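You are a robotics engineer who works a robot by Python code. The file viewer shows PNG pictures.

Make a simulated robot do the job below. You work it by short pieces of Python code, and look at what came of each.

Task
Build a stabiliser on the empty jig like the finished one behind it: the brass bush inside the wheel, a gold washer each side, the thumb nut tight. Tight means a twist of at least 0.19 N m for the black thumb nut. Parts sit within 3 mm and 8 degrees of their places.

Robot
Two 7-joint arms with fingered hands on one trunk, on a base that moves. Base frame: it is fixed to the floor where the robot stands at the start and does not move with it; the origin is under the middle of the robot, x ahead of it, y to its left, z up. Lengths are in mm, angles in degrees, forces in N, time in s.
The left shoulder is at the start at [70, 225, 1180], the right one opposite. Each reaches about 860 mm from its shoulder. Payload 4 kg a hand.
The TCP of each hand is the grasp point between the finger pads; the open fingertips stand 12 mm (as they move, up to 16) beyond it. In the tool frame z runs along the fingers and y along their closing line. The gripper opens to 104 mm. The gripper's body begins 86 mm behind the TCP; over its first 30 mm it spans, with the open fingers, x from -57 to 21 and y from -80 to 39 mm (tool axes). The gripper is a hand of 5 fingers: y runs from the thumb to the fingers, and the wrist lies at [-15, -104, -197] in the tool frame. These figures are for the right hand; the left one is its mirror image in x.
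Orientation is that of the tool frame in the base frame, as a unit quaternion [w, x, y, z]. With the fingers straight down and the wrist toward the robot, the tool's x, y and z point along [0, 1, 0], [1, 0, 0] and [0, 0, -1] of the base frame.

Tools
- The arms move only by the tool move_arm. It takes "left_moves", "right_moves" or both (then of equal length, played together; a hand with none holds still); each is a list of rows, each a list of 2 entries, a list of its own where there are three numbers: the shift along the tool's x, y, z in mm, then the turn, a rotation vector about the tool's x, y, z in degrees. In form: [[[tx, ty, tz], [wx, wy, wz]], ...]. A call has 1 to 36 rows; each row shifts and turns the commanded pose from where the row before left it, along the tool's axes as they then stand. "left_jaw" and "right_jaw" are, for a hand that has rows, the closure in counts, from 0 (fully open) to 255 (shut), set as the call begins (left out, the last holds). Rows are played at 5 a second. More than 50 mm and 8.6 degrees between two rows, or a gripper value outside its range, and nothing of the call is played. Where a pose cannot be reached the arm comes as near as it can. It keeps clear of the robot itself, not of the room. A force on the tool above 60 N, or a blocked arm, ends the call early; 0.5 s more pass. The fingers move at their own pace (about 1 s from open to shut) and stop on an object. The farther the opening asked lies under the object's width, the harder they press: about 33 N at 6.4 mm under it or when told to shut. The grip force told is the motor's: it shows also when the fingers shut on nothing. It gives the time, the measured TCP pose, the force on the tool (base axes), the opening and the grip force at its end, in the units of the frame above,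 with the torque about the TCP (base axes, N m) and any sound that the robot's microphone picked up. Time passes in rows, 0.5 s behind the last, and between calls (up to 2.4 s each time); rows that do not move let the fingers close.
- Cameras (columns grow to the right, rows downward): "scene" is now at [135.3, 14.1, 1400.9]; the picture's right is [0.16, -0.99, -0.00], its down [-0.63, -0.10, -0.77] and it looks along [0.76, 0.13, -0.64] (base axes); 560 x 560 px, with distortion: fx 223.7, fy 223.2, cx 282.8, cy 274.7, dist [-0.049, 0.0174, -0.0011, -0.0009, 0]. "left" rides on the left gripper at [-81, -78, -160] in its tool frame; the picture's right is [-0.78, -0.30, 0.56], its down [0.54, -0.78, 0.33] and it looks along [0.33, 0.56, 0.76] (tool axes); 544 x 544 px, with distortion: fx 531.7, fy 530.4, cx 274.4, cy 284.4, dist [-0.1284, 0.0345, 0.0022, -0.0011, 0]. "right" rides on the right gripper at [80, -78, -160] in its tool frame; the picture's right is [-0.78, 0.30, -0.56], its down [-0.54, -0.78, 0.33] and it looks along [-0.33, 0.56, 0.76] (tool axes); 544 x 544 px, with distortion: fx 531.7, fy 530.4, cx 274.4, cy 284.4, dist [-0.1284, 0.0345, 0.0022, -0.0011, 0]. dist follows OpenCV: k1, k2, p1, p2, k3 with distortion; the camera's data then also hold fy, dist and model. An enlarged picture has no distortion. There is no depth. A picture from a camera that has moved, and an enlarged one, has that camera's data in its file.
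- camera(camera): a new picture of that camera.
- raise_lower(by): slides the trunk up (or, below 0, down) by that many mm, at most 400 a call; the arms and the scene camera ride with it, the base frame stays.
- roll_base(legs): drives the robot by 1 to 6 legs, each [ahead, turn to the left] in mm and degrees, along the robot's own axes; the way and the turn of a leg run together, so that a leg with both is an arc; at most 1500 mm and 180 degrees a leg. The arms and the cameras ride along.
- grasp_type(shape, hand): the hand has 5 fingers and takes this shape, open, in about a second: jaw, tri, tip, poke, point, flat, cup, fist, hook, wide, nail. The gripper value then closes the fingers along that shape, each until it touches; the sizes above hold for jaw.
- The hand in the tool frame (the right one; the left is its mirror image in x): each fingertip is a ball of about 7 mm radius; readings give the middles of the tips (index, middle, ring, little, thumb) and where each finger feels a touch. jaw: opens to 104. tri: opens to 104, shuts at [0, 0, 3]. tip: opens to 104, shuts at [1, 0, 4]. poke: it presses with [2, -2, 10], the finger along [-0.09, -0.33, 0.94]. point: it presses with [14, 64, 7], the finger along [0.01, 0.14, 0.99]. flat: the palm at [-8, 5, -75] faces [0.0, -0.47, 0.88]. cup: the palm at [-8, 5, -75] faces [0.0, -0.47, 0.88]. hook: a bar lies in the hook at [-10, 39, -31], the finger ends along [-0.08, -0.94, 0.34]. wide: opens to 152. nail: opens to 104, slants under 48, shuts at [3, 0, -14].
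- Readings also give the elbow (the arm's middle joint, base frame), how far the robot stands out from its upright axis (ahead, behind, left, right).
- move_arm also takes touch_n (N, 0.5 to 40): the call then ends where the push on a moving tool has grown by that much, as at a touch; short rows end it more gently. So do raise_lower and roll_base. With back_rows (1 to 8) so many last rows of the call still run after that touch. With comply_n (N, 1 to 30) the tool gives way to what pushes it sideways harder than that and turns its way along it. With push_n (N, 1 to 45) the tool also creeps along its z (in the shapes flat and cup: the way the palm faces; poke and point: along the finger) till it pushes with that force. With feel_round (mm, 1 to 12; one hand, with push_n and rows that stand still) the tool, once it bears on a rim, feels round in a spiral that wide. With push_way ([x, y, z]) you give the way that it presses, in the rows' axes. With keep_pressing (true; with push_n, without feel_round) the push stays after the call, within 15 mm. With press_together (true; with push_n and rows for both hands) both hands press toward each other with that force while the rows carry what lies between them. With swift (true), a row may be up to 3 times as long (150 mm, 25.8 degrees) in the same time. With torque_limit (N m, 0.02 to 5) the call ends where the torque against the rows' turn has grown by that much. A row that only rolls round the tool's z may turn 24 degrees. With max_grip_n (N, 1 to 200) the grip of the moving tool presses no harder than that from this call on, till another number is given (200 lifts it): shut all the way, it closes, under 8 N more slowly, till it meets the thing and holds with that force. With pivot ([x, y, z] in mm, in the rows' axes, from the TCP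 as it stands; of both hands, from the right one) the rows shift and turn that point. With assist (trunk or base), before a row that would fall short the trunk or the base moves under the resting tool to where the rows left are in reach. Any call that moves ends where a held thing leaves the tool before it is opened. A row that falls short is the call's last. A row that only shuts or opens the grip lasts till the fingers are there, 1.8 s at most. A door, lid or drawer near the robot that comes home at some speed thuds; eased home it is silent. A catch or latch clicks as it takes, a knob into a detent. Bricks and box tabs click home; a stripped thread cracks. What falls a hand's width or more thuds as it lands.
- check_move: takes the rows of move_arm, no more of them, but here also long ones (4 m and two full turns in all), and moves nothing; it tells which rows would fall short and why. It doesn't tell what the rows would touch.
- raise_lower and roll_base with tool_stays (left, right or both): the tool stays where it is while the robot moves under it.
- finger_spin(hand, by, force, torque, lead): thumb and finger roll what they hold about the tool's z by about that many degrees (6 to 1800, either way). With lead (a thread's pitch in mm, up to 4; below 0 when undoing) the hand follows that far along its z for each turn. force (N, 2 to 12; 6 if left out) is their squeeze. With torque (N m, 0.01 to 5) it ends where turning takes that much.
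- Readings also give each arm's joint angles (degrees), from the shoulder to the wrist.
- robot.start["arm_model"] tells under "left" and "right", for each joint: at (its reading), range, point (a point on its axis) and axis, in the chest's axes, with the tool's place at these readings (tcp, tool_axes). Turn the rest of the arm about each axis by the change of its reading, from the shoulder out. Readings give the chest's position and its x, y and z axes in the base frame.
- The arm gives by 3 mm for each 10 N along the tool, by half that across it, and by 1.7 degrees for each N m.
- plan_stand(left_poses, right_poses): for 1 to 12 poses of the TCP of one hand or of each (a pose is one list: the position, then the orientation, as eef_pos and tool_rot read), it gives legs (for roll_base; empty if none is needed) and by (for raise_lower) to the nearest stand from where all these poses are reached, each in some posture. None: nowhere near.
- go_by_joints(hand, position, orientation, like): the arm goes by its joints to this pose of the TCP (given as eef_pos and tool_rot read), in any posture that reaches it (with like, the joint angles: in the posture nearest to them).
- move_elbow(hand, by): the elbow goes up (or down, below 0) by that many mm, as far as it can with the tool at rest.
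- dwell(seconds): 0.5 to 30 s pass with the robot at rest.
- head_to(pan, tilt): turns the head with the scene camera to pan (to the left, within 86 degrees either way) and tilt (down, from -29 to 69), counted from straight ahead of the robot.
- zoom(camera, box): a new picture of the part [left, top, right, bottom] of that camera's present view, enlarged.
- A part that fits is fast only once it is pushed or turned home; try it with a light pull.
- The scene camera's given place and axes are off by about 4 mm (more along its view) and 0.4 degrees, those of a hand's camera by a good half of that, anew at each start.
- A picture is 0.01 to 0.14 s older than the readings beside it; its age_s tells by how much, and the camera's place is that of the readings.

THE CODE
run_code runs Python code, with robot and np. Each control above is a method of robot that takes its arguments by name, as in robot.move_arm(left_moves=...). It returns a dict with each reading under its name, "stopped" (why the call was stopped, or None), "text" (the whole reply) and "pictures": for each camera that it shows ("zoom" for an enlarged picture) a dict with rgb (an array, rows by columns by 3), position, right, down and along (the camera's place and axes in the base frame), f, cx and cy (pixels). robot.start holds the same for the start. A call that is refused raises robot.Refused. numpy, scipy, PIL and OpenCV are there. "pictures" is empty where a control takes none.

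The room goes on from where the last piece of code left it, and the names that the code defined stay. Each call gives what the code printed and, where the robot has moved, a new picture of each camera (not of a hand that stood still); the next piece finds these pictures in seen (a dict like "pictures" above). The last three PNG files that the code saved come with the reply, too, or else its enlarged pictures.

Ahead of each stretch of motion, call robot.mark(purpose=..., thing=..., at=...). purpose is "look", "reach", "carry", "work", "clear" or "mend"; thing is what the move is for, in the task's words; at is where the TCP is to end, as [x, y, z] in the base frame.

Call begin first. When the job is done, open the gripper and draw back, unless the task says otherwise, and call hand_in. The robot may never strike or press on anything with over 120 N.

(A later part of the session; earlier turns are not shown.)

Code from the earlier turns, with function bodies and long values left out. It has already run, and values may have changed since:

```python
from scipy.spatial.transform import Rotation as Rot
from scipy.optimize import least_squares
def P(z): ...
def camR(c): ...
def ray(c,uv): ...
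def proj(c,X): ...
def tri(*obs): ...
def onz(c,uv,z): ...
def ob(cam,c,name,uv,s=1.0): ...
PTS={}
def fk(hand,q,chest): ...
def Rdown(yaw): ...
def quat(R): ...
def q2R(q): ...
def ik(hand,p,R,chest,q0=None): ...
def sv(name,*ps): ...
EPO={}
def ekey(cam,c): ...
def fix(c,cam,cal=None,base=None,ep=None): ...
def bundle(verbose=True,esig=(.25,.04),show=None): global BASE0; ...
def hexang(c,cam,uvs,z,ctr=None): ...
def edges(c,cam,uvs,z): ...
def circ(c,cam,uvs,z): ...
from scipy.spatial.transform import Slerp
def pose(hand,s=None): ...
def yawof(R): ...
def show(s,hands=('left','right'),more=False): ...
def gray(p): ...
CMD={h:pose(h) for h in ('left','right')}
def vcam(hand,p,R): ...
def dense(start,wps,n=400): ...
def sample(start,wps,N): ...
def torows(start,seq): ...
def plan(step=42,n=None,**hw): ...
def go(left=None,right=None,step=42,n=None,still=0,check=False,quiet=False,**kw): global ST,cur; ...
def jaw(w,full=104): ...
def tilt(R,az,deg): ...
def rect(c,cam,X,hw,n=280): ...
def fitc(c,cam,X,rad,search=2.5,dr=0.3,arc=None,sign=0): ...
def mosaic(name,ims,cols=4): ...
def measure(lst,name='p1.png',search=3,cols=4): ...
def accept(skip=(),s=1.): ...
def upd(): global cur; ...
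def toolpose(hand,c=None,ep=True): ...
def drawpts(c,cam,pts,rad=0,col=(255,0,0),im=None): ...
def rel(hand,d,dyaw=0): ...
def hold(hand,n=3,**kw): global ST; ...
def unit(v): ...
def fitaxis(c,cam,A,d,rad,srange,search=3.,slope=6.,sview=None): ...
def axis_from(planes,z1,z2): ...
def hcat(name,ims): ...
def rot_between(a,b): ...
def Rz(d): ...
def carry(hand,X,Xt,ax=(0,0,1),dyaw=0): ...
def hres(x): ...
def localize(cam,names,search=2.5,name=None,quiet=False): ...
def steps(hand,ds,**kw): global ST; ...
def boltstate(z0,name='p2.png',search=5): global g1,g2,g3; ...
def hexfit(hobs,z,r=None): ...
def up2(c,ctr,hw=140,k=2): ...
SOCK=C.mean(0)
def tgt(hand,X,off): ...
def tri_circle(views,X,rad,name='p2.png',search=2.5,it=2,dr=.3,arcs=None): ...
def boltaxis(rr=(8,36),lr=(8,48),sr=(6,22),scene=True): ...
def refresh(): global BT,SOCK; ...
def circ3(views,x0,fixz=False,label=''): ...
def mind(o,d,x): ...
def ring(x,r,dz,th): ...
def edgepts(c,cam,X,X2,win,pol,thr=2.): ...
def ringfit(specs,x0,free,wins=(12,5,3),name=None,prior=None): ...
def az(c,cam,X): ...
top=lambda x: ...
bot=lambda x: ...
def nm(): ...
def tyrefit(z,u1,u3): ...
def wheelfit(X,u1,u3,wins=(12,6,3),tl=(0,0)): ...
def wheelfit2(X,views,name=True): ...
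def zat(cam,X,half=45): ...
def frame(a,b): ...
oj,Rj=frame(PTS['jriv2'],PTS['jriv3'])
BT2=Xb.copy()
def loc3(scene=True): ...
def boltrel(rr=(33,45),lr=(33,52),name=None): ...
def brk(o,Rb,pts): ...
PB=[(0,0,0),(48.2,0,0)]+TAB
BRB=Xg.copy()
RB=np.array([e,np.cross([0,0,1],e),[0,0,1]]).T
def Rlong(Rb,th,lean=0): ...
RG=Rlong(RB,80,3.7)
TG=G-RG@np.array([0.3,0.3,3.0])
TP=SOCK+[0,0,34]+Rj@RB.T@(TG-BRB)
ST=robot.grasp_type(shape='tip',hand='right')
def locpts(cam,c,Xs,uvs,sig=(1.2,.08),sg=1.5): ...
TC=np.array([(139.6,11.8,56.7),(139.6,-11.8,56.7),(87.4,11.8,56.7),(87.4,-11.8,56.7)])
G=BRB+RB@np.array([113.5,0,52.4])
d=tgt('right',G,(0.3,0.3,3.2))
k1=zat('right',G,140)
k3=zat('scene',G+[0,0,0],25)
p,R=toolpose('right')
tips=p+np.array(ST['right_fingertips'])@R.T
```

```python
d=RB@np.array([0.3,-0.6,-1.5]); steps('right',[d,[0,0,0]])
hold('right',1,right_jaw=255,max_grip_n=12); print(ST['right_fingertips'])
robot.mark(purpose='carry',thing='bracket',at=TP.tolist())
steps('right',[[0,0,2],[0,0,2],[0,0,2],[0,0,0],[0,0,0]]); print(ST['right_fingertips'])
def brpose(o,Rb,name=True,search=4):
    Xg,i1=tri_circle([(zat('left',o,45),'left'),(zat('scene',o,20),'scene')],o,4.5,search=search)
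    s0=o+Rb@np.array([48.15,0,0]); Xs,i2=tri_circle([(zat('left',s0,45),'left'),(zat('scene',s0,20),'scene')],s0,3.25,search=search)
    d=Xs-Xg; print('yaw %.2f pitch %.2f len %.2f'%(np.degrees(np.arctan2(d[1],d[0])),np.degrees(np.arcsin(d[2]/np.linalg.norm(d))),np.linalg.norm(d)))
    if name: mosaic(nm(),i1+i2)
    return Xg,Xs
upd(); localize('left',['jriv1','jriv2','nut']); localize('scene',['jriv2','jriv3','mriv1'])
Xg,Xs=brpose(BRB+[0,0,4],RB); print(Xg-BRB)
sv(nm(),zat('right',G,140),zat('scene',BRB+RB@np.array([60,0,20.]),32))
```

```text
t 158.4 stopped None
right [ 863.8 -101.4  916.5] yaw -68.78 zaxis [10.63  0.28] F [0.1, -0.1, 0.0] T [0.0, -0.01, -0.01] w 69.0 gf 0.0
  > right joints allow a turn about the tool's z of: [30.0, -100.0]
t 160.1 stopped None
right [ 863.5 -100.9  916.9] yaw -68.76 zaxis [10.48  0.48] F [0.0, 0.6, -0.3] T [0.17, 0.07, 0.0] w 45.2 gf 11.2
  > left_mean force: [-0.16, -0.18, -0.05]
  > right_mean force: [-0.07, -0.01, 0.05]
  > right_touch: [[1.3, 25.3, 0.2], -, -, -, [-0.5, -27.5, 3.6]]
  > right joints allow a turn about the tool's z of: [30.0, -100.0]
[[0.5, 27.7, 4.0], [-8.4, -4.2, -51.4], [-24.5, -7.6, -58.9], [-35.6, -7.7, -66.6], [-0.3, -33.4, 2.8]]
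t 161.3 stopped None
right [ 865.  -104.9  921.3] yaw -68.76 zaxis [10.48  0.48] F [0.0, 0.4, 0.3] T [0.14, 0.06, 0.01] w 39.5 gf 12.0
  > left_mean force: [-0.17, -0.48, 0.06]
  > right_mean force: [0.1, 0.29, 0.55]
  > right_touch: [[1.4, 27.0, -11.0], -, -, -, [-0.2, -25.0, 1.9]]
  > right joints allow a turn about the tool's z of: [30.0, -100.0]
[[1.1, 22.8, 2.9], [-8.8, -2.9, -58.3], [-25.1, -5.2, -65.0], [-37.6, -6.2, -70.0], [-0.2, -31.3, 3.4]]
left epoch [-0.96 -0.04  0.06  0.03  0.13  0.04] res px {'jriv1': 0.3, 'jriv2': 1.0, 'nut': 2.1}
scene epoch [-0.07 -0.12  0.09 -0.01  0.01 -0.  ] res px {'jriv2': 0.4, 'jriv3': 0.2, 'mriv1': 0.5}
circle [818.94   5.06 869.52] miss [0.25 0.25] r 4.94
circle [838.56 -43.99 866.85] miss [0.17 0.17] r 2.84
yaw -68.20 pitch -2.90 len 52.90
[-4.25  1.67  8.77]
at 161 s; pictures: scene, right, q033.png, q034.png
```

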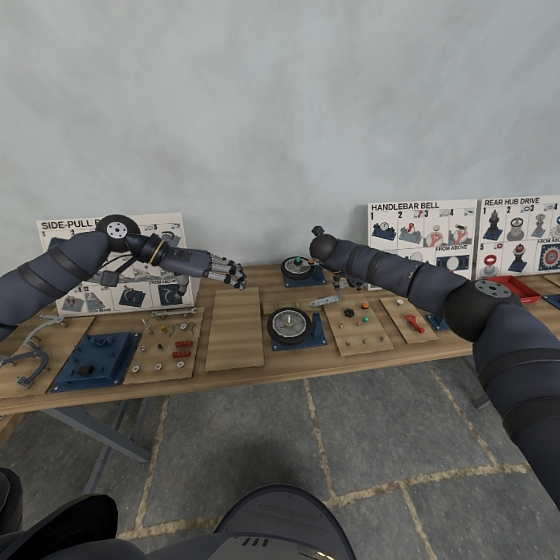

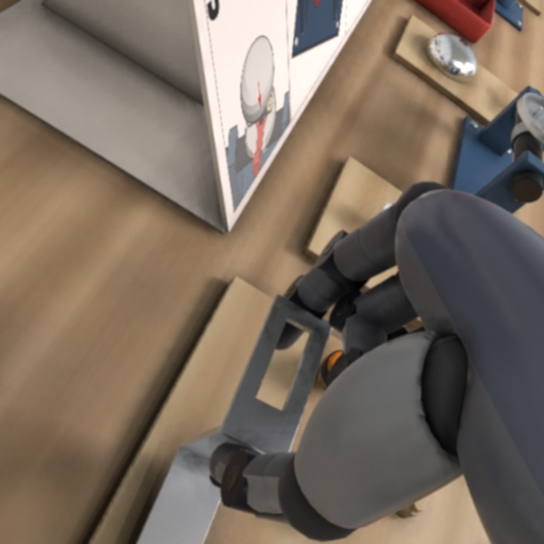

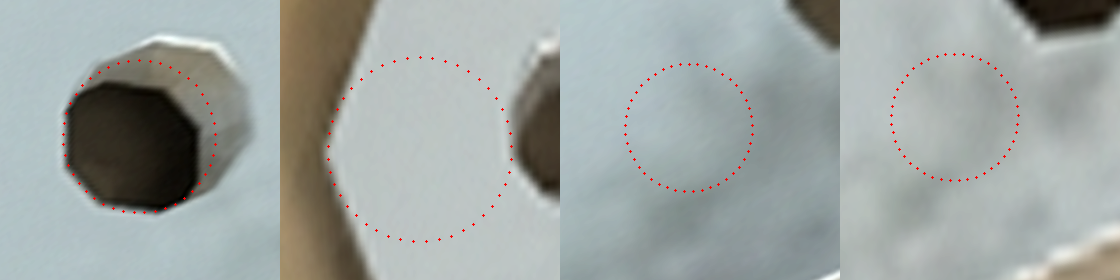

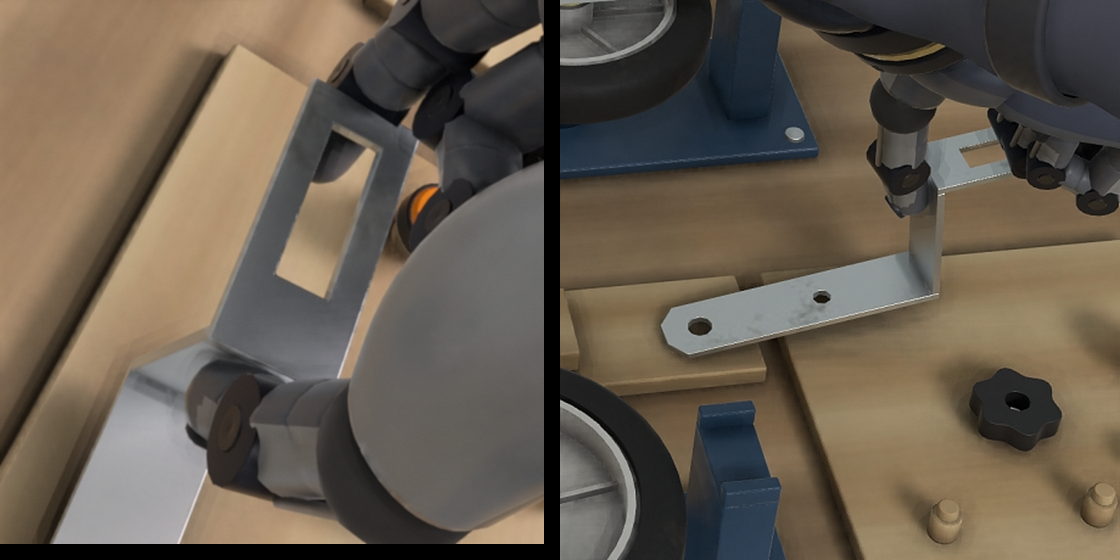

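```python
robot.mark(purpose='mend',thing='bracket',at=[864,-103,908])
steps('right',[[0,0,-3],[0,0,-3.5],[0,0,-3.5],[0,0,-3]],max_grip_n=5,touch_n=6); print(ST['right_fingertips'])
hold('right',3,right_jaw=jaw(66))
upd(); localize('left',['jriv1','jriv2','nut']); localize('scene',['jriv2','jriv3','mriv1'])
k2=zat('left',BRB+RB@np.array([35,0,5.]),65); k3=zat('scene',BRB+RB@np.array([60,0,20.]),32); k1=zat('right',G,140)
sv(nm(),drawpts(k1,'right',brk(BRB,RB,PB)),drawpts(k2,'left',brk(BRB,RB,PB)),drawpts(k3,'scene',brk(BRB,RB,PB)))
```

```text
t 162.5 stopped None
right [ 863.1 -101.5  908.7] yaw -68.76 zaxis [10.48  0.48] F [0.7, -1.5, 1.5] T [0.17, 0.08, 0.04] w 41.9 gf 5.4
  > right_touch: [[1.1, 28.6, -11.5], -, -, -, [0.2, -25.1, 3.4]]
  > right joints allow a turn about the tool's z of: [30.0, -100.0]
[[0.0, 24.6, 3.9], [-8.5, -3.2, -57.5], [-25.1, -5.2, -65.0], [-37.6, -6.2, -70.0], [-0.2, -31.3, 3.4]]
t 164.2 stopped None
right [ 863.3 -101.6  908.8] yaw -68.79 zaxis [10.65  0.17] F [0.3, 0.1, 0.1] T [-0.02, -0.01, -0.02] w 67.7 gf 0.0
  > left_mean force: [0.05, 0.01, 0.02]
  > right_mean force: [0.14, -0.09, 0.21]
  > right joints allow a turn about the tool's z of: [30.0, -100.0]
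left epoch [-0.87 -0.1   0.02  0.02  0.14  0.04] res px {'jriv1': 0.3, 'jriv2': 1.0, 'nut': 2.4}
scene epoch [-0.05 -0.11  0.09 -0.01  0.   -0.  ] res px {'jriv2': 0.4, 'jriv3': 0.2, 'mriv1': 0.5}
at 164 s; pictures: scene, right, q035.png
```

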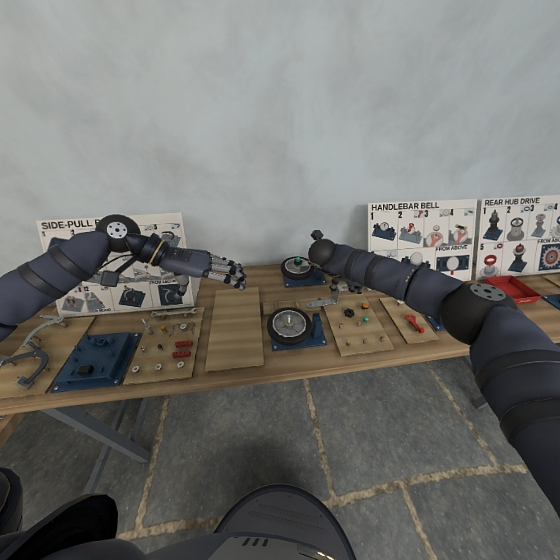

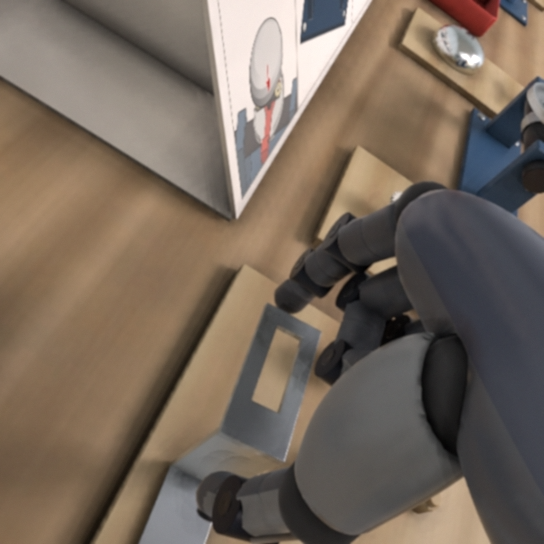

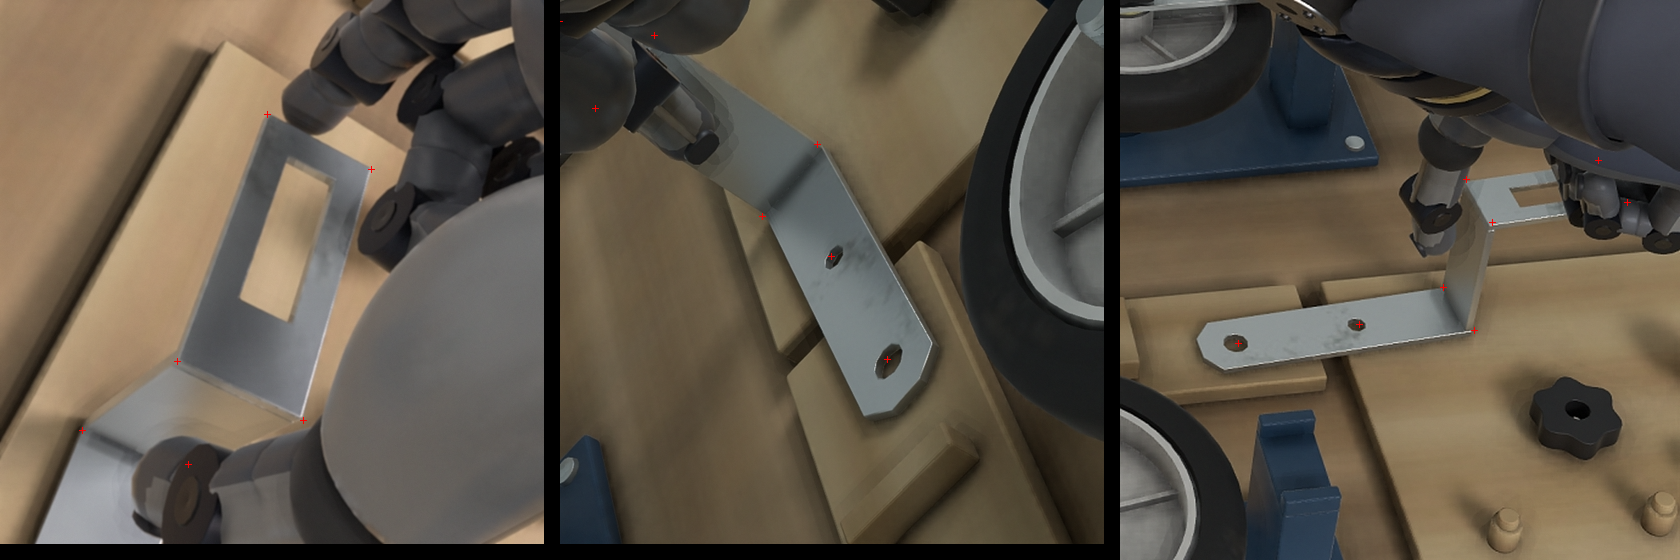

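```python
Xg,Xs=brpose(BRB,RB,name=False,search=2)
BRB=Xg.copy(); e=unit(np.append((Xs-Xg)[:2],0)); RB=np.array([e,np.cross([0,0,1],e),[0,0,1]]).T
RG=Rlong(RB,42,-5); G=BRB+RB@np.array([88.7,0,26.]); TG=G-RG@np.array([0.7,0.3,3.3]); PRE_=TG-RG[:,2]*44
RP=Rlong(Rj,42,-5); TP=SOCK+[0,0,34]+Rj@RB.T@(TG-BRB)
print(TG,PRE_,TP,RG)
CMD['right']=(np.array([863.5,-102,908.5]),CMD['right'][1]); p0,R0=CMD['right']
W1_=(p0+RB@np.array([0,-36,8.]),Rlong(RB,70,2))
go(right=[W1_,(PRE_,RG),(TG,RG),(TG+[0,0,80],RG),(TP+[0,0,38],RP),(TP,RP)],check=True)
for n,(pp,RR) in dict(pick=(TG,RG),pre=(PRE_,RG),over=(TP+[0,0,33],RP),place=(TP,RP)).items():
    print(n,ik('right',pp,RR,np.array([178,0,1180.]),ST['right_joint angles']))
    print('   wrist',pp+RR@np.array([-15,-104,-197.]),'cam',pp+RR@np.array([80,-78,-160.]),'palm edge',pp+RR@np.array([-58,-20,-100.]),'little',pp+RR@np.array([-45,35,-42.]))
```

```text
circle [822.87   4.27 860.75] miss [0.12 0.12] r 4.48
circle [840.02 -40.7  860.64] miss [0.21 0.21] r 3.24
yaw -69.12 pitch -0.13 len 48.13
[851.7  -79.51 888.46] [822.06 -93.56 917.79] [715.47 -27.39 950.86] [[ 0.65  0.36  0.67]
 [ 0.18 -0.93  0.32]
 [ 0.74 -0.09 -0.67]]
20 rows every row is in reach
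right fingertips at the last pose, as now bent (base frame): [[730.0, -66.0, 945.0], [676.0, -39.0, 977.0], [658.0, -40.0, 971.0], [647.0, -42.0, 967.0], [706.0, 11.0, 953.0]]
pick (array([  89.62,   16.12, -118.95,   88.26, -145.71,   76.55,    2.17]), np.float64(0.0005043758085114033), array([ 569.57, -299.77, 1168.3 ]))
   wrist [ 672.36  -48.29 1017.73] cam [ 768.1   -43.77 1061.13] palm edge [ 739.64 -103.15  913.92] little [ 806.66 -133.51  880.09]
pre (array([  94.27,   20.49, -119.43,   98.81, -144.31,   80.81,    4.12]), np.float64(0.0005109306663309139), array([ 562.84, -324.15, 1193.79]))
   wrist [ 642.72  -62.34 1047.06] cam [ 738.46  -57.82 1090.46] palm edge [ 710.01 -117.2   943.25] little [ 777.03 -147.56  909.42]
over (array([ 112.18,    4.55, -123.36,  113.62, -120.79,   91.55,   24.69]), np.float64(0.0004421617331113759), array([ 557.75, -234.46, 1294.6 ]))
   wrist [ 538.87   16.76 1113.14] cam [ 634.69   14.33 1156.54] palm edge [ 602.    -42.84 1009.32] little [666.64 -77.98 975.49]
place (array([ 107.05,    3.78, -125.  ,  112.03, -125.01,   92.27,   26.51]), np.float64(0.00048286959591406834), array([ 566.96, -230.36, 1265.99]))
   wrist [ 538.87   16.76 1080.14] cam [ 634.69   14.33 1123.54] palm edge [602.   -42.84 976.32] little [666.64 -77.98 942.49]
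at 164 s; pictures: scene, 800_zoom.png, 801_zoom.png, 802_zoom.png
```

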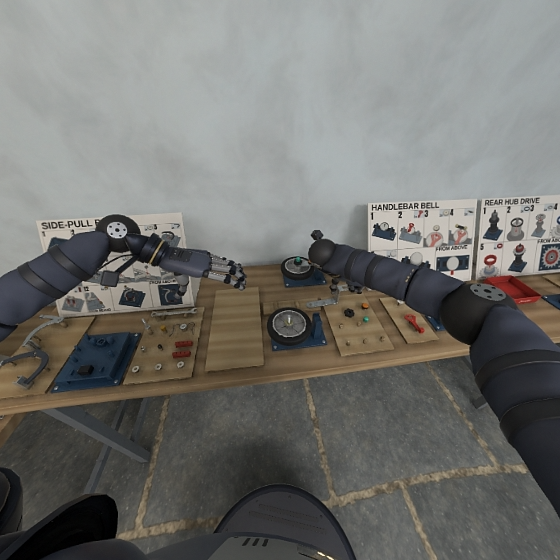

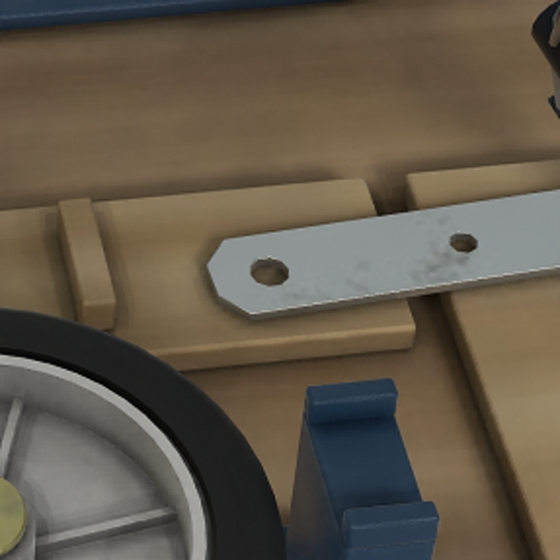

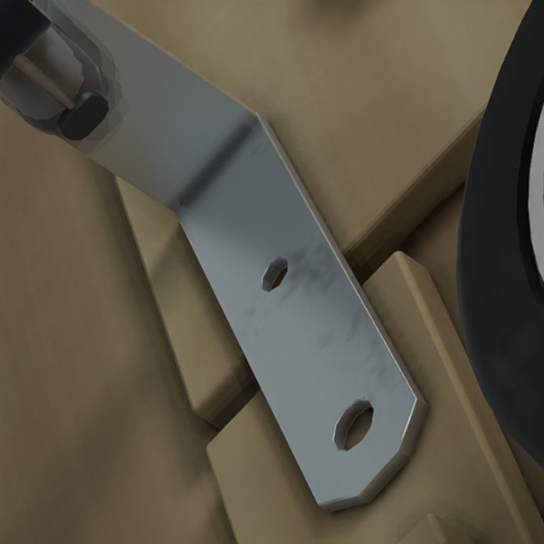

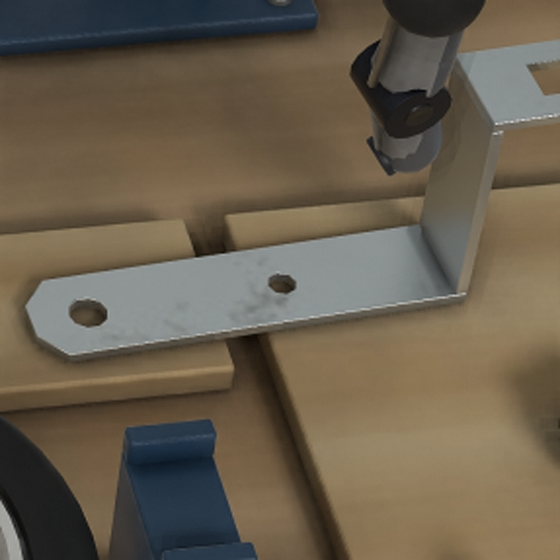

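```python
robot.mark(purpose='mend',thing='bracket',at=TG.tolist())
go(right=[W1_],n=3,quiet=True)
go(right=[(PRE_,RG)],right_jaw=jaw(24),still=1); show(ST,('right',),True)
upd(); localize('left',['jriv1','jriv2']); localize('scene',['jriv2','jriv3','mriv1']); p,R=toolpose('right'); print(p-PRE_); tips=p+np.array(ST['right_fingertips'])@R.T
k1=zat('right',G+[0,0,10],170); k2=zat('left',G+[-10,0,10],60); k3=zat('scene',G+[-20,-10,10],30)
UC=np.array([(139.6,11.8,56.7),(139.6,-11.8,56.7),(87.4,11.8,56.7),(87.4,-11.8,56.7),(87.4,11.8,0),(87.4,-11.8,0),(48.15,0,0)])
sv(nm(),*[drawpts(k,cam,tips[[0,4]],7,(0,255,0),drawpts(k,cam,brk(BRB,RB,UC))) for k,cam in((k1,'right'),(k2,'left'),(k3,'scene'))])
```

```text
t 166.9 stopped None
right [822.8 -93.7 918.4] yaw -69.01 zaxis [38.53 18.35] F [-0.4, 0.6, 0.0] T [0.01, 0.01, 0.0] w 24.1 gf 0.0
  > right joints allow a turn about the tool's z of: [270.0, -30.0]
t 166.9 stopped None
right [822.8 -93.7 918.4] yaw -69.01 zaxis [38.53 18.35] F [-0.4, 0.6, 0.0] T [0.01, 0.01, 0.0] w 24.1 gf 0.0
  tips [[2.2, 17.5, 3.8], [-9.2, -3.7, -47.2], [-25.5, -7.7, -55.0], [-36.9, -8.1, -60.8], [0.0, -19.5, 3.0]] q [78.0, 25.5, -98.1, 98.6, -156.6, 89.1, -11.0] elbow [543.2, -349.0, 1113.3]
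  > right joints allow a turn about the tool's z of: [270.0, -30.0]
left epoch [-1.16 -0.05  0.13 -0.    0.06  0.01] res px {'jriv1': 0.6, 'jriv2': 0.9}
scene epoch [-0.06 -0.13  0.07 -0.01  0.01 -0.  ] res px {'jriv2': 0.4, 'jriv3': 0.2, 'mriv1': 0.4}
[ 0.96 -2.23 -1.33]
at 167 s; pictures: scene, right, q036.png
```

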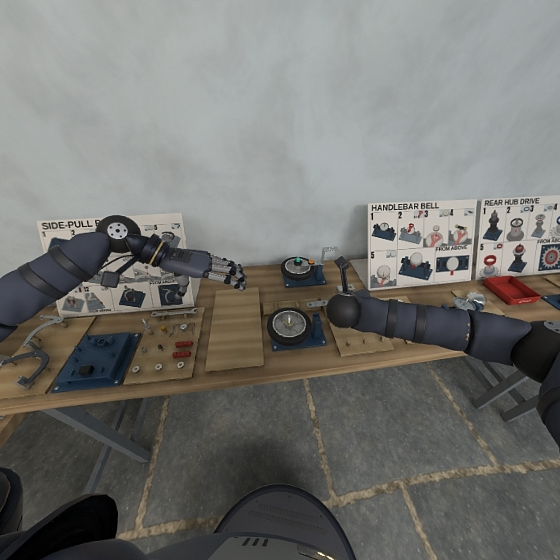

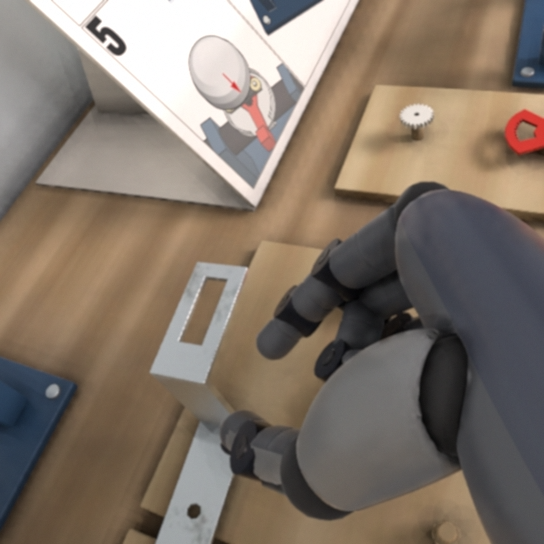

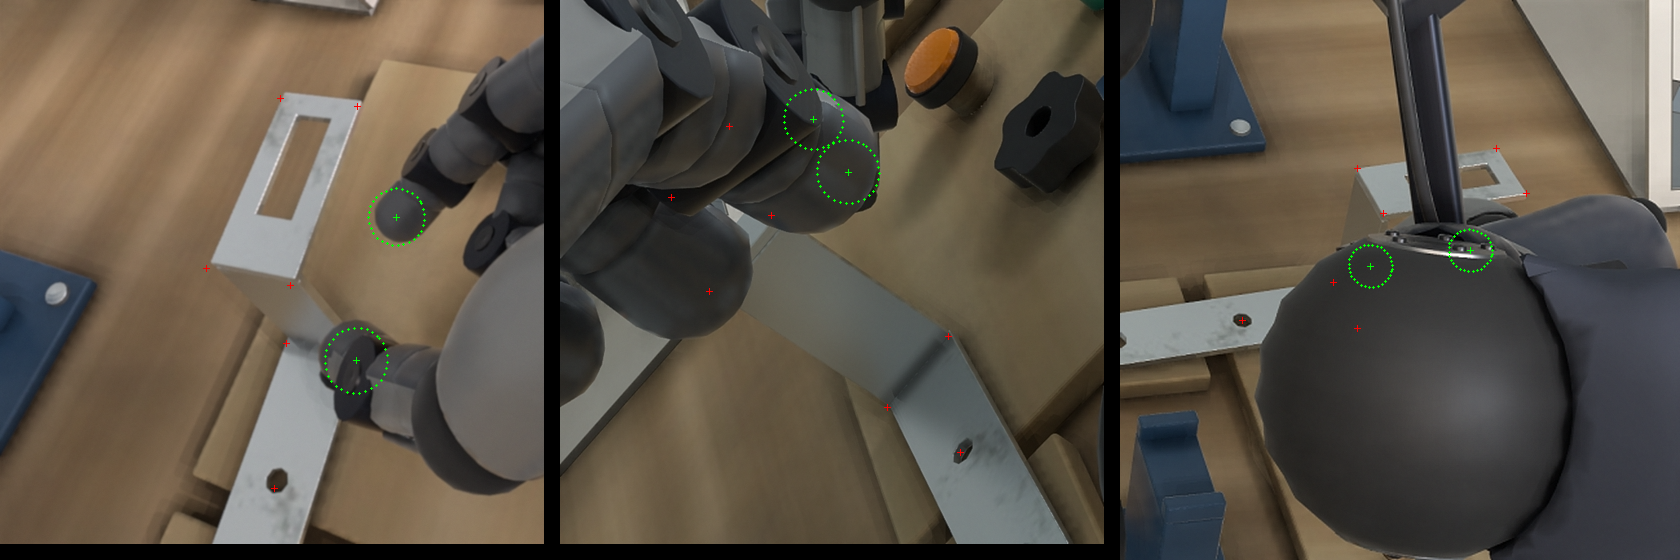

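```python
locpts('right',k1,np.vstack([brk(BRB,RB,UC[[0,1,2,3,6]]),PTS['mriv2']]),[(284,93),(362,100),(212,264),(298,279),(277,480),(56,293)])
p,R=toolpose('right'); print(p-PRE_)
d=tgt('right',G,(1.0,0.3,3.3)); lat=d-R[:,2]*(d@R[:,2]); zz=R[:,2]; L=d@zz; print(lat,L)
steps('right',[lat*.6+zz*4,lat*.4+zz*5]+[zz*(L-9)/7]*7,touch_n=3)
upd(); localize('scene',['jriv2','jriv3','mriv1']); p,R=toolpose('right'); tips=p+np.array(ST['right_fingertips'])@R.T
k1=zat('right',G+[0,0,10],170); k2=zat('left',G+[-10,0,10],60)
sv(nm(),*[drawpts(k,cam,tips[[0,4]],7,(0,255,0),drawpts(k,cam,brk(BRB,RB,UC))) for k,cam in((k1,'right'),(k2,'left'))])
```

```text
epoch [-1.26  1.2  -0.67  0.05  0.01  0.01] res [ 1.  -0.1 -0.4  1.4 -0.  -2.3 -2.5 -0.6  1.7  1.8  0.2  0.9]
[ 1.06 -0.24 -1.24]
[-0.21  0.71  0.13] 42.53829932394553
t 169.2 stopped None
right [851.4 -80.8 888.8] yaw -69.05 zaxis [38.55 18.25] F [-0.5, 0.9, -0.2] T [0.01, 0.02, -0.02] w 24.2 gf 0.0
  > right joints allow a turn about the tool's z of: [270.0, -30.0]
scene epoch [-0.05 -0.08  0.08 -0.    0.01  0.  ] res px {'jriv2': 0.3, 'jriv3': 0.3, 'mriv1': 0.5}
at 169 s; pictures: scene, right, q037.png
```

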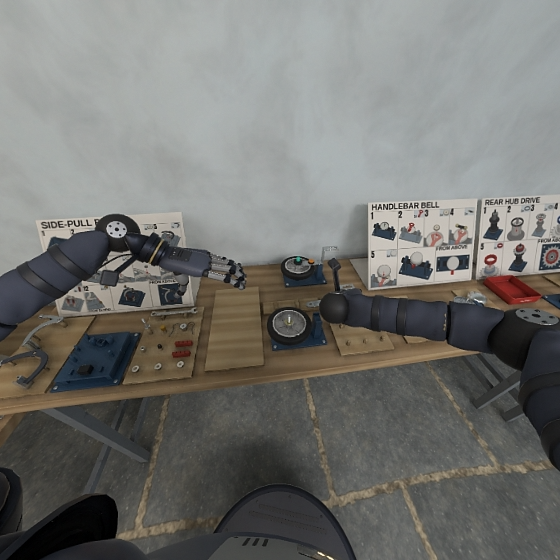

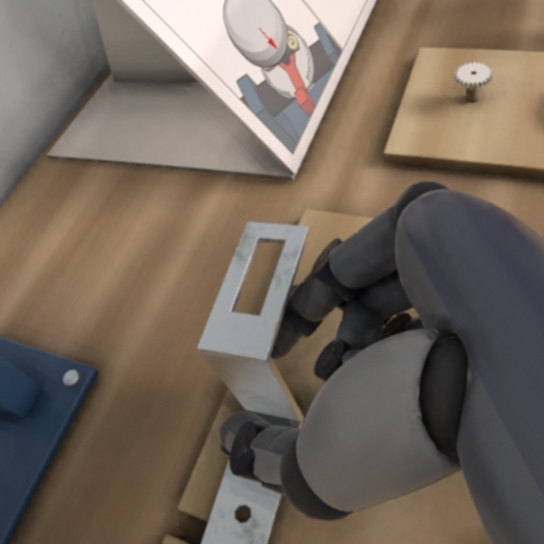

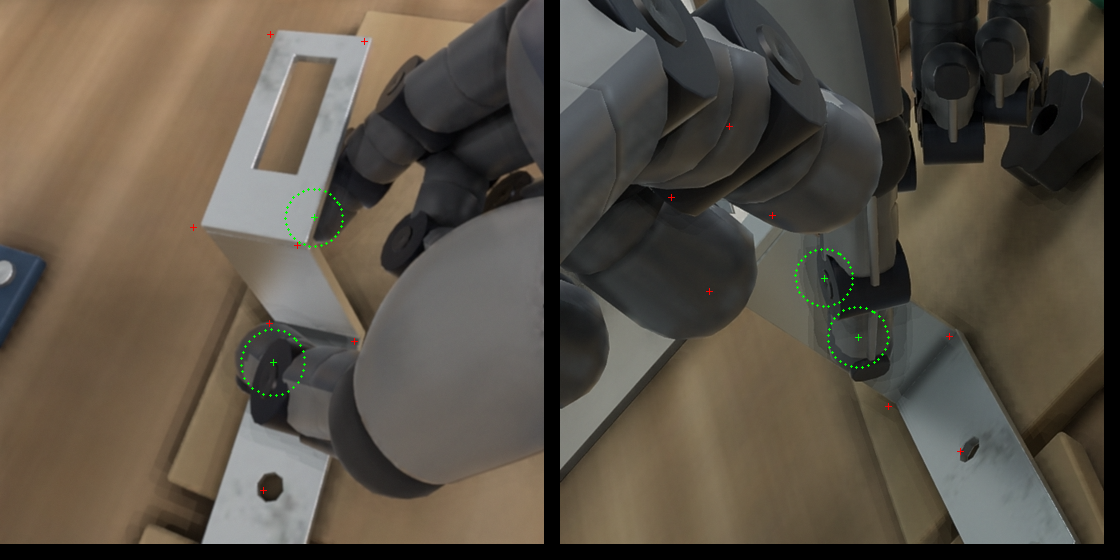

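```python
localize('left',['jriv1','jriv2'])
locpts('right',k1,brk(BRB,RB,UC[[0,1,2,3,6]]),[(277,30),(372,35),(202,227),(308,240),(270,487)])
p,R=toolpose('right'); Gn=RB.T@(p+R@np.array([1.0,0.3,3.3])-BRB); print('pinch in bracket frame',Gn)
if abs(Gn[1])>0.8 or abs(Gn[0]-88.7)>1.2: steps('right',[RB@np.array([88.7-Gn[0],-Gn[1],0]),[0,0,0]])
hold('right',1,right_jaw=255,max_grip_n=20); print(ST['right_fingertips'])
robot.mark(purpose='carry',thing='bracket',at=TP.tolist())
steps('right',[[0,0,3],[0,0,4],[0,0,4],[0,0,0],[0,0,0]]); print(ST['right_fingertips'])
upd(); localize('left',['jriv1','jriv2']); localize('scene',['jriv2','jriv3','mriv1'])
k1=zat('right',G+[0,0,20],170); k2=zat('left',BRB+RB@np.array([40,0,15.]),65); k3=zat('scene',BRB+RB@np.array([40,0,15.]),30)
o=BRB+[0,0,11]
sv(nm(),*[drawpts(k,cam,brk(o,RB,np.vstack([UC,[0,0,0]]))) for k,cam in((k1,'right'),(k2,'left'),(k3,'scene'))])
```

```text
left epoch [-1.11  0.15  0.14  0.01  0.05  0.  ] res px {'jriv1': 0.7, 'jriv2': 0.8}
epoch [-1.85  0.78  0.61  0.02  0.01 -0.02] res [ 0.8 -0.2 -0.1  2.2 -0.6 -3.7 -1.6  1.6  1.2  0.5]
pinch in bracket frame [89.86 -0.42 26.1 ]
t 170.7 stopped None
right [851.4 -81.2 888.8] yaw -69.09 zaxis [38.5  18.15] F [-0.9, 0.8, -0.2] T [0.0, 0.0, 0.01] w 0.0 gf 20.3
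  > left_mean force: [0.01, 0.06, 0.15]
  > right_mean force: [0.0, -0.01, 0.11]
  > right_touch: [[3.7, -0.1, 3.9], -, -, -, [0.4, -2.8, 3.4]]
  > right joints allow a turn about the tool's z of: [270.0, -30.0]
[[4.5, 4.0, 3.9], [-9.1, -3.2, -49.2], [-25.2, -6.8, -57.1], [-35.8, -8.6, -61.9], [0.0, -7.9, 2.2]]
t 172.1 stopped None
right [852.1 -80.7 901.8] yaw -69.10 zaxis [38.58 18.15] F [1.2, -0.5, -0.9] T [0.03, -0.02, -0.03] w 0.0 gf 20.0
  > left_mean force: [-0.27, 0.29, -0.02]
  > right_mean force: [0.03, 0.25, -0.96]
  > right_touch: [[-0.1, 1.0, 2.8], -, -, -, [-0.2, -3.2, 2.7]]
  > right joints allow a turn about the tool's z of: [270.0, -40.0]
[[2.0, 3.7, 3.9], [-8.7, -1.5, -59.4], [-25.1, -5.0, -64.9], [-36.6, -5.4, -70.2], [-1.8, -7.3, 2.4]]
left epoch [-1.31 -0.    0.14  0.    0.06  0.  ] res px {'jriv1': 0.6, 'jriv2': 0.9}
scene epoch [-0.06 -0.11  0.09 -0.01  0.01 -0.  ] res px {'jriv2': 0.3, 'jriv3': 0.3, 'mriv1': 0.5}
at 172 s; pictures: scene, right, q038.png
```

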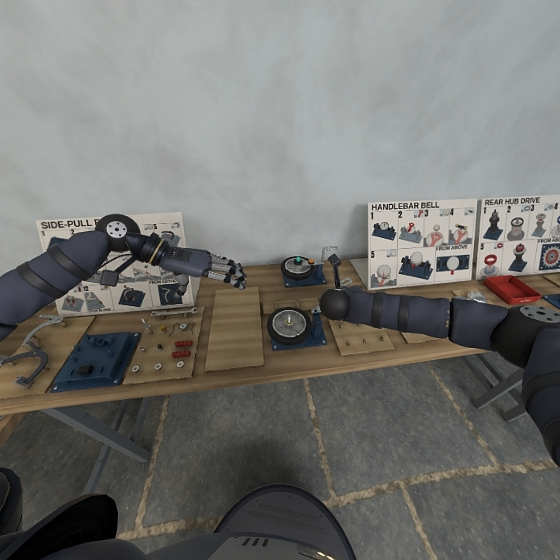

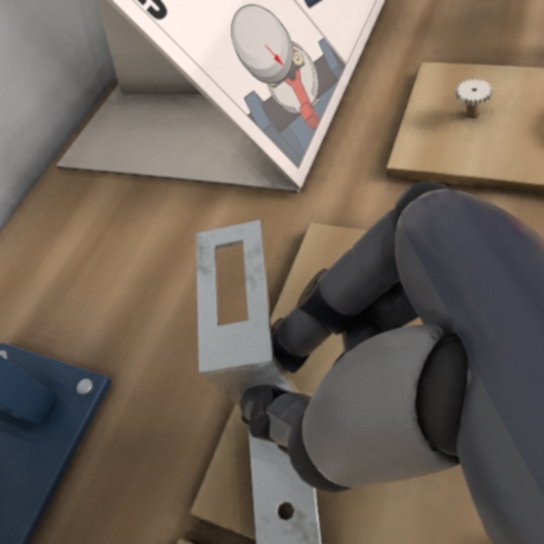

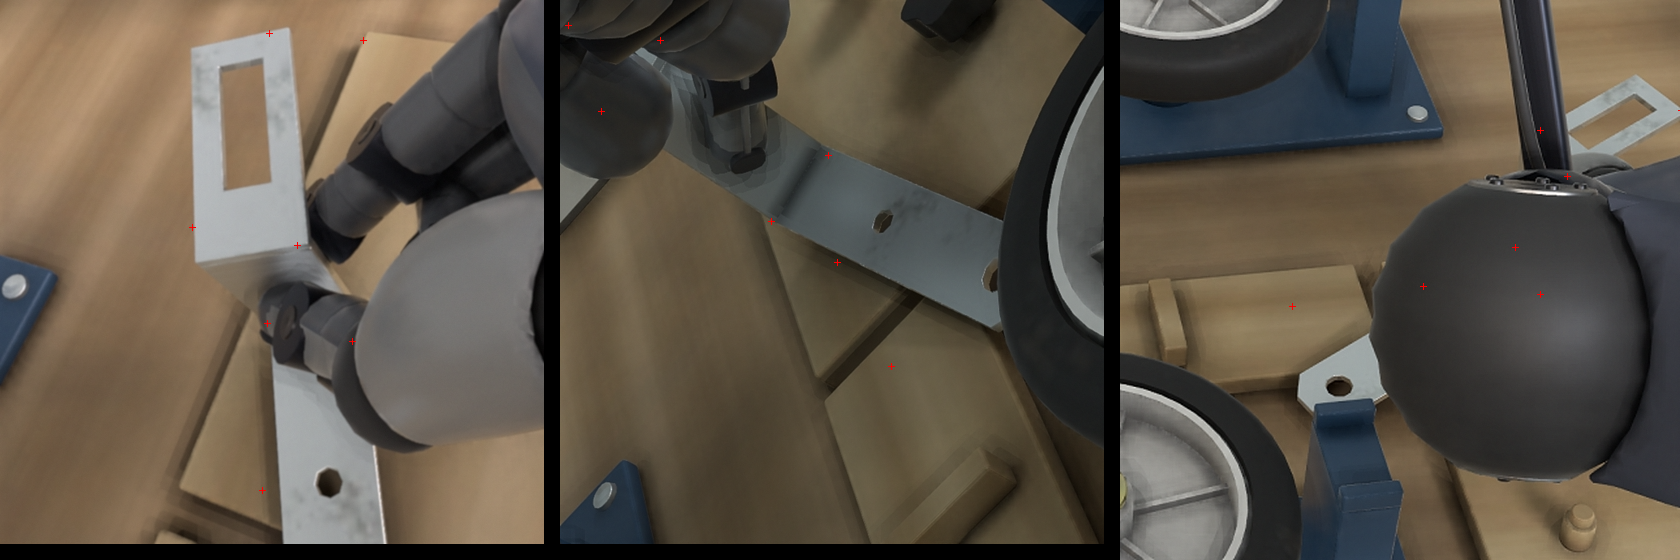

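```python
localize('right',['mriv2'])
MP=dict(ef=(139.6,11.8,56.7),en=(139.6,-11.8,56.7),uf=(87.4,11.8,56.7),un=(87.4,-11.8,56.7),ff=(87.4,11.8,0),fn=(87.4,-11.8,0),s=(48.15,0,0),b=(0,0,0))
def brfit(obs,o0,Rb0,freecam=True):
    def unpack(x): return o0+x[:3],Rot.from_rotvec(np.radians(x[3:6])).as_matrix()@Rb0
    def res(x):
        o,Rb=unpack(x); r=[]
        for c,cam,n,uv,s in obs:
            ep=EPO.get(ekey(cam,c),np.zeros(6))+(np.append(x[6:9],[0,0,0]) if cam=='right' else 0)
            r+=list((proj(fix(c,cam,None,None,ep),o+Rb@np.array(MP[n]))-uv)/s)
        return np.concatenate([r,x[6:9]/.7])
    s=least_squares(res,np.zeros(9)); o,Rb=unpack(s.x); sd=np.sqrt(np.diag(np.linalg.inv(s.jac.T@s.jac)))
    print('hole',o,'yaw %.2f pitch %.2f roll %.2f'%(np.degrees(np.arctan2(Rb[1,0],Rb[0,0])),np.degrees(np.arcsin(Rb[2,0])),np.degrees(np.arcsin(Rb[2,1]))),'sd',sd[:6],'cam',s.x[6:],'res',s.fun[:-3].round(1)); return o,Rb
o,Rb=brfit([(k1,'right','ef',(191,48),1.5),(k1,'right','en',(289,28),1.5),(k1,'right','uf',(195,262),2),(k1,'right','un',(307,246),2),(k1,'right','s',(328,482),1),(k2,'left','s',(322,221),1),(k2,'left','ff',(218,222),3),(k2,'left','fn',(266,150),3),(k3,'scene','b',(219,386),1),(k3,'scene','ef',(516,75),1.5)],BRB+[0,0,11],RB)
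p,R=toolpose('right'); print('pinch in bracket',Rb.T@(p+R@np.array([0,-1.5,3])-o)); print('bracket axes in tool',R.T@Rb)
print('lowest',[(o+Rb@np.array(q)).round(1) for q in [(-14,5,-2.5),(-14,-5,-2.5),(90,12,-2.5),(90,-12,-2.5)]])
```

```text
right epoch [-0.76  0.46 -0.3   0.02  0.03  0.  ] res px {'mriv2': 0.5}
hole [798.12 -14.46 860.63] yaw -49.22 pitch 6.97 roll -0.51 sd [0.44 0.29 0.5  0.4  0.44 0.35] cam [ 0.55  0.07 -0.14] res [ 0.5  0.2 -0.   0.1 -0.2 -0.1 -0.2 -1.   0.2  0.5 -0.2  0.9 -0.7 -0.1 -1.5 -1.8  0.1  0.7 -0.1  0.5]
pinch in bracket [88.2   0.1  26.77]
bracket axes in tool [[ 0.37  0.6   0.7 ]
 [ 0.92 -0.33 -0.2 ]
 [ 0.11  0.72 -0.68]]
lowest [array([793. ,  -0.9, 856.4]), array([785.4,  -7.4, 856.5]), array([865.7, -74.5, 869. ]), array([847.6, -90.2, 869.2])]
at 172 s; pictures: 845_zoom.png
```

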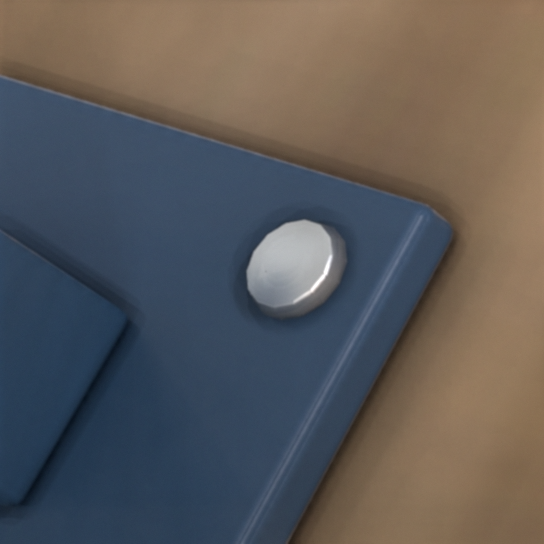

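```python
steps('right',[[0,0,7],[0,0,14],[0,0,16],[0,0,14],[0,0,7],[0,0,0],[0,0,0]]); print(ST['right_fingertips'])
upd(); localize('left',['jriv1','jriv2']); localize('scene',['jriv2','mriv1']); localize('right',['mriv2'])
o=o+[0,0,58]; ALL=np.array(list(MP.values()))
def brviews(o,Rb):
    global k1,k2,k3
    k1=zat('right',o+Rb@np.array([88,0,35.]),175); k2=zat('left',o+Rb@np.array([40,0,10.]),70); k3=zat('scene',o+Rb@np.array([65,0,20.]),36)
    sv(nm(),*[drawpts(k,cam,brk(o,Rb,ALL)) for k,cam in((k1,'right'),(k2,'left'),(k3,'scene'))])
brviews(o,Rb)
```

```text
t 173.6 stopped None
right [851.6 -80.4 959. ] yaw -69.10 zaxis [38.58 18.15] F [-0.6, -0.2, -0.5] T [-0.05, 0.02, 0.01] w 0.0 gf 20.4
  > left_mean force: [-0.27, -0.08, 0.17]
  > right_mean force: [0.19, 0.29, -0.4]
  > right_touch: [[0.9, 0.5, 3.9], -, -, -, [0.3, -2.8, 2.6]]
  > right joints allow a turn about the tool's z of: [270.0, -40.0]
[[2.0, 3.7, 3.9], [-8.7, -1.5, -59.4], [-25.1, -4.2, -65.5], [-36.6, -5.4, -70.2], [-0.6, -6.8, 2.0]]
left epoch [-1.35 -0.06  0.14 -0.    0.06  0.01] res px {'jriv1': 0.6, 'jriv2': 0.9}
scene epoch [-0.06 -0.09  0.07 -0.01  0.01 -0.  ] res px {'jriv2': 0.4, 'mriv1': 0.3}
right epoch [-0.81  0.63 -0.3   0.03  0.04 -0.  ] res px {'mriv2': 0.7}
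at 174 s; pictures: scene, right, q039.png
```

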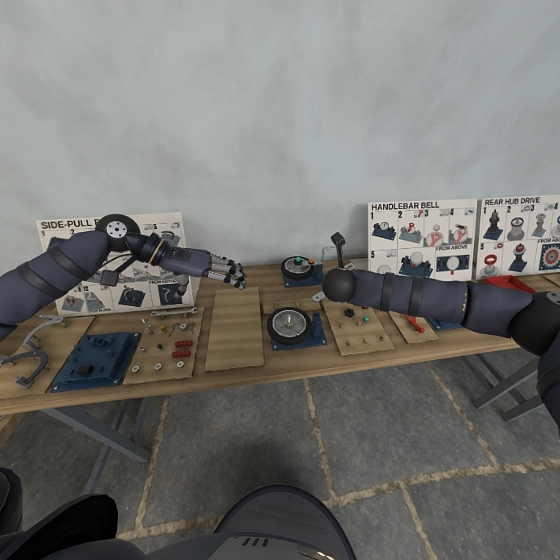

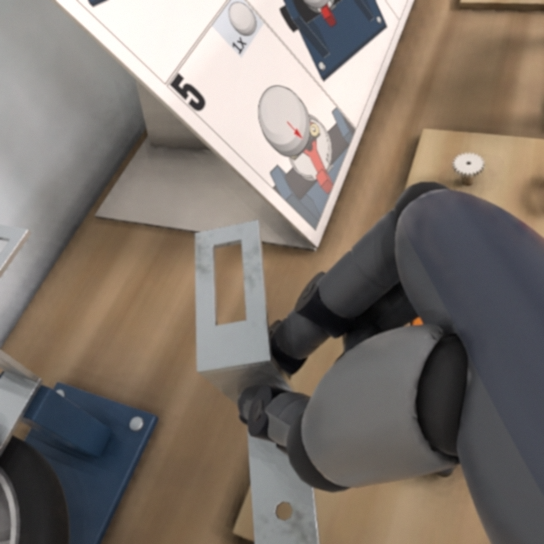

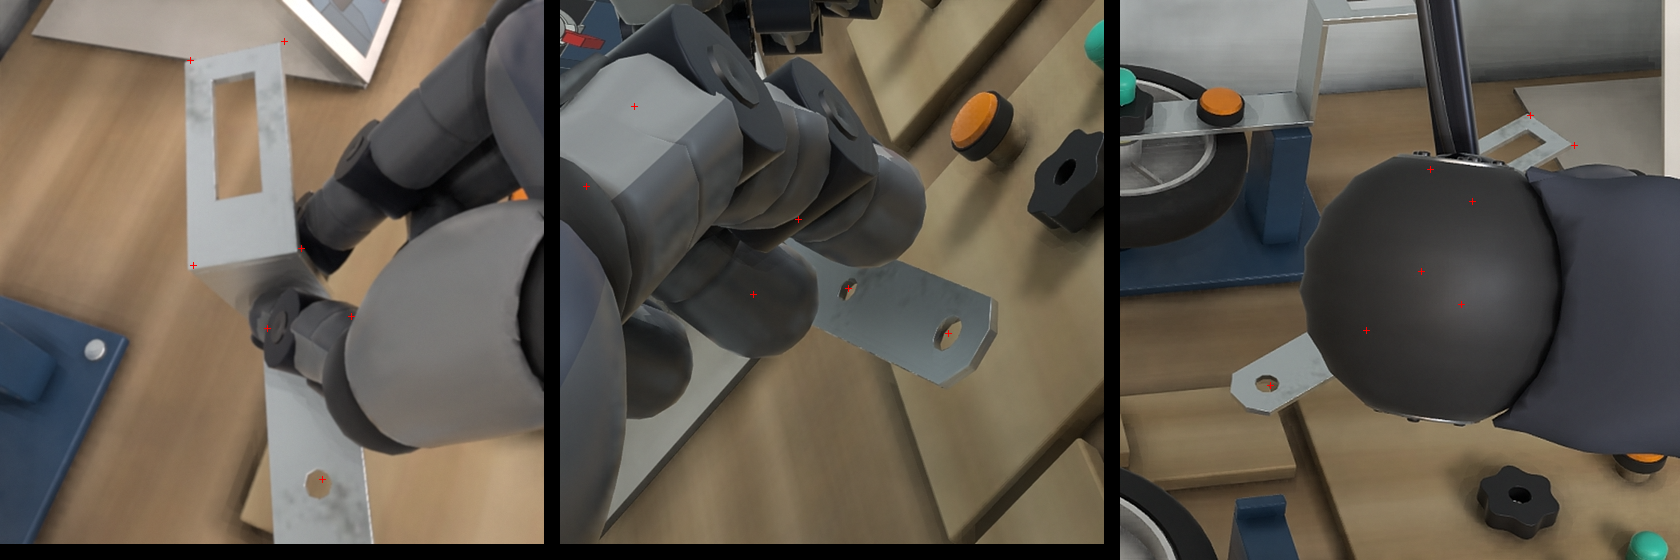

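```python
o,Rb=brfit([(k1,'right','ef',(186,62),1.5),(k1,'right','en',(281,41),1.5),(k1,'right','uf',(188,266),2),(k1,'right','un',(297,249),2),(k1,'right','s',(317,483),1),(k2,'left','s',(288,290),1),(k2,'left','b',(388,333),1),(k3,'scene','b',(147,383),1),(k3,'scene','ef',(408,114),1.5),(k3,'scene','en',(453,145),1.5)],o,Rb)
p,R=toolpose('right'); OT=R.T@(o-p); RT_=R.T@Rb; print(OT)
def brtarget(o,Rb,z):
    p,R=CMD['right']; Q=Rj@Rb.T; return (np.array([BT2[0],BT2[1],z])+Q@(p-o),Q@R)
T=brtarget(o,Rb,BT2[2]+2.5+7); print(T[0],yawof(T[1]),T[1][:,2],'wrist',T[0]+T[1]@np.array([-15,-104,-197.]),'cam',T[0]+T[1]@np.array([80,-78,-160.]))
p0,R0=CMD['right']; mid=Slerp([0,1],Rot.from_matrix([R0,T[1]]))([.25,.9]).as_matrix()
WP=[(p0+[-14,4,38],mid[0]),(T[0]+[18,-6,16],mid[1]),T]
go(right=WP+[(T[0]-[0,0,33],T[1])],check=True)
print(ik('right',T[0],T[1],np.array([178,0,1180.]),ST['right_joint angles']))
```

```text
hole [797.51 -13.15 919.55] yaw -49.15 pitch 6.52 roll -0.17 sd [0.29 0.3  0.3  0.34 0.41 0.31] cam [0.61 0.43 0.21] res [ 0.1 -0.4 -0.4  0.6  0.3  0.4  0.1  0.1  0.3 -0.2 -0.8 -0.3 -0.8  0.2  0.2  1.1  0.1  0.7 -0.8  0.4]
[-51.38 -77.3   11.53]
[715.23 -27.99 984.57] -93.53895038589735 [ 0.73  0.09 -0.68] wrist [ 568.39   58.75 1128.67] cam [ 658.81   19.35 1165.3 ]
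8 rows every row is in reach
right fingertips at the last pose, as now bent (base frame): [[720.0, -33.0, 950.0], [668.0, -31.0, 988.0], [651.0, -27.0, 981.0], [640.0, -23.0, 975.0], [717.0, -22.0, 952.0]]
(array([ 112.36,   -0.92, -121.19,  102.68, -103.38,   94.25,   34.06]), np.float64(0.00043879957072754397), array([ 556.58, -202.54, 1295.94]))
at 174 s; pictures: scene
```

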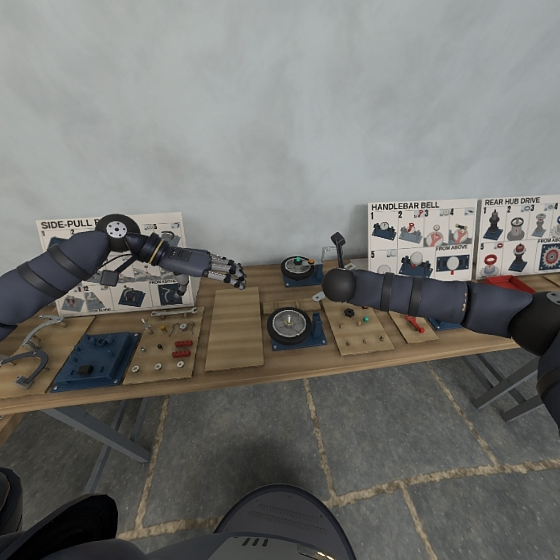

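```python
go(right=WP,step=24,still=3); print(ST['right_fingertips'],ST['right_joint angles'])
upd(); localize('left',['jriv1','jriv2']); localize('scene',['jriv2','mriv1'])
p,R=toolpose('right'); o=p+R@OT; Rb=R@RT_; print(o-BT2); brviews(o,Rb)
```

```text
t 176.8 stopped None
right [717.1 -29.3 985.3] yaw -93.36 zaxis [41.42  5.39] F [0.0, -0.3, -0.3] T [-0.04, -0.01, -0.03] w 0.0 gf 19.8
  > left_mean force: [0.31, -0.28, -0.28]
  > right_mean force: [0.04, 0.1, -1.31]
  > right_touch: [[1.3, 0.1, 3.4], -, -, -, [1.9, -2.4, 3.5]]
  > right joints allow a turn about the tool's z of: [200.0, -100.0]
[[2.0, 3.7, 3.9], [-8.7, -1.5, -59.4], [-25.1, -4.2, -65.5], [-36.6, -5.4, -70.2], [0.4, -7.8, 2.1]] [103.1, 4.0, -111.5, 102.5, -112.4, 104.7, 29.8]
left epoch [-1.35 -0.01  0.15  0.    0.06  0.01] res px {'jriv1': 0.6, 'jriv2': 0.9}
scene epoch [ 0.02 -0.21 -0.04 -0.03 -0.01 -0.01] res px {'jriv2': 0.7, 'mriv1': 1.3}
[ 1.28 -1.46 10.79]
at 177 s; pictures: scene, right, q040.png
```

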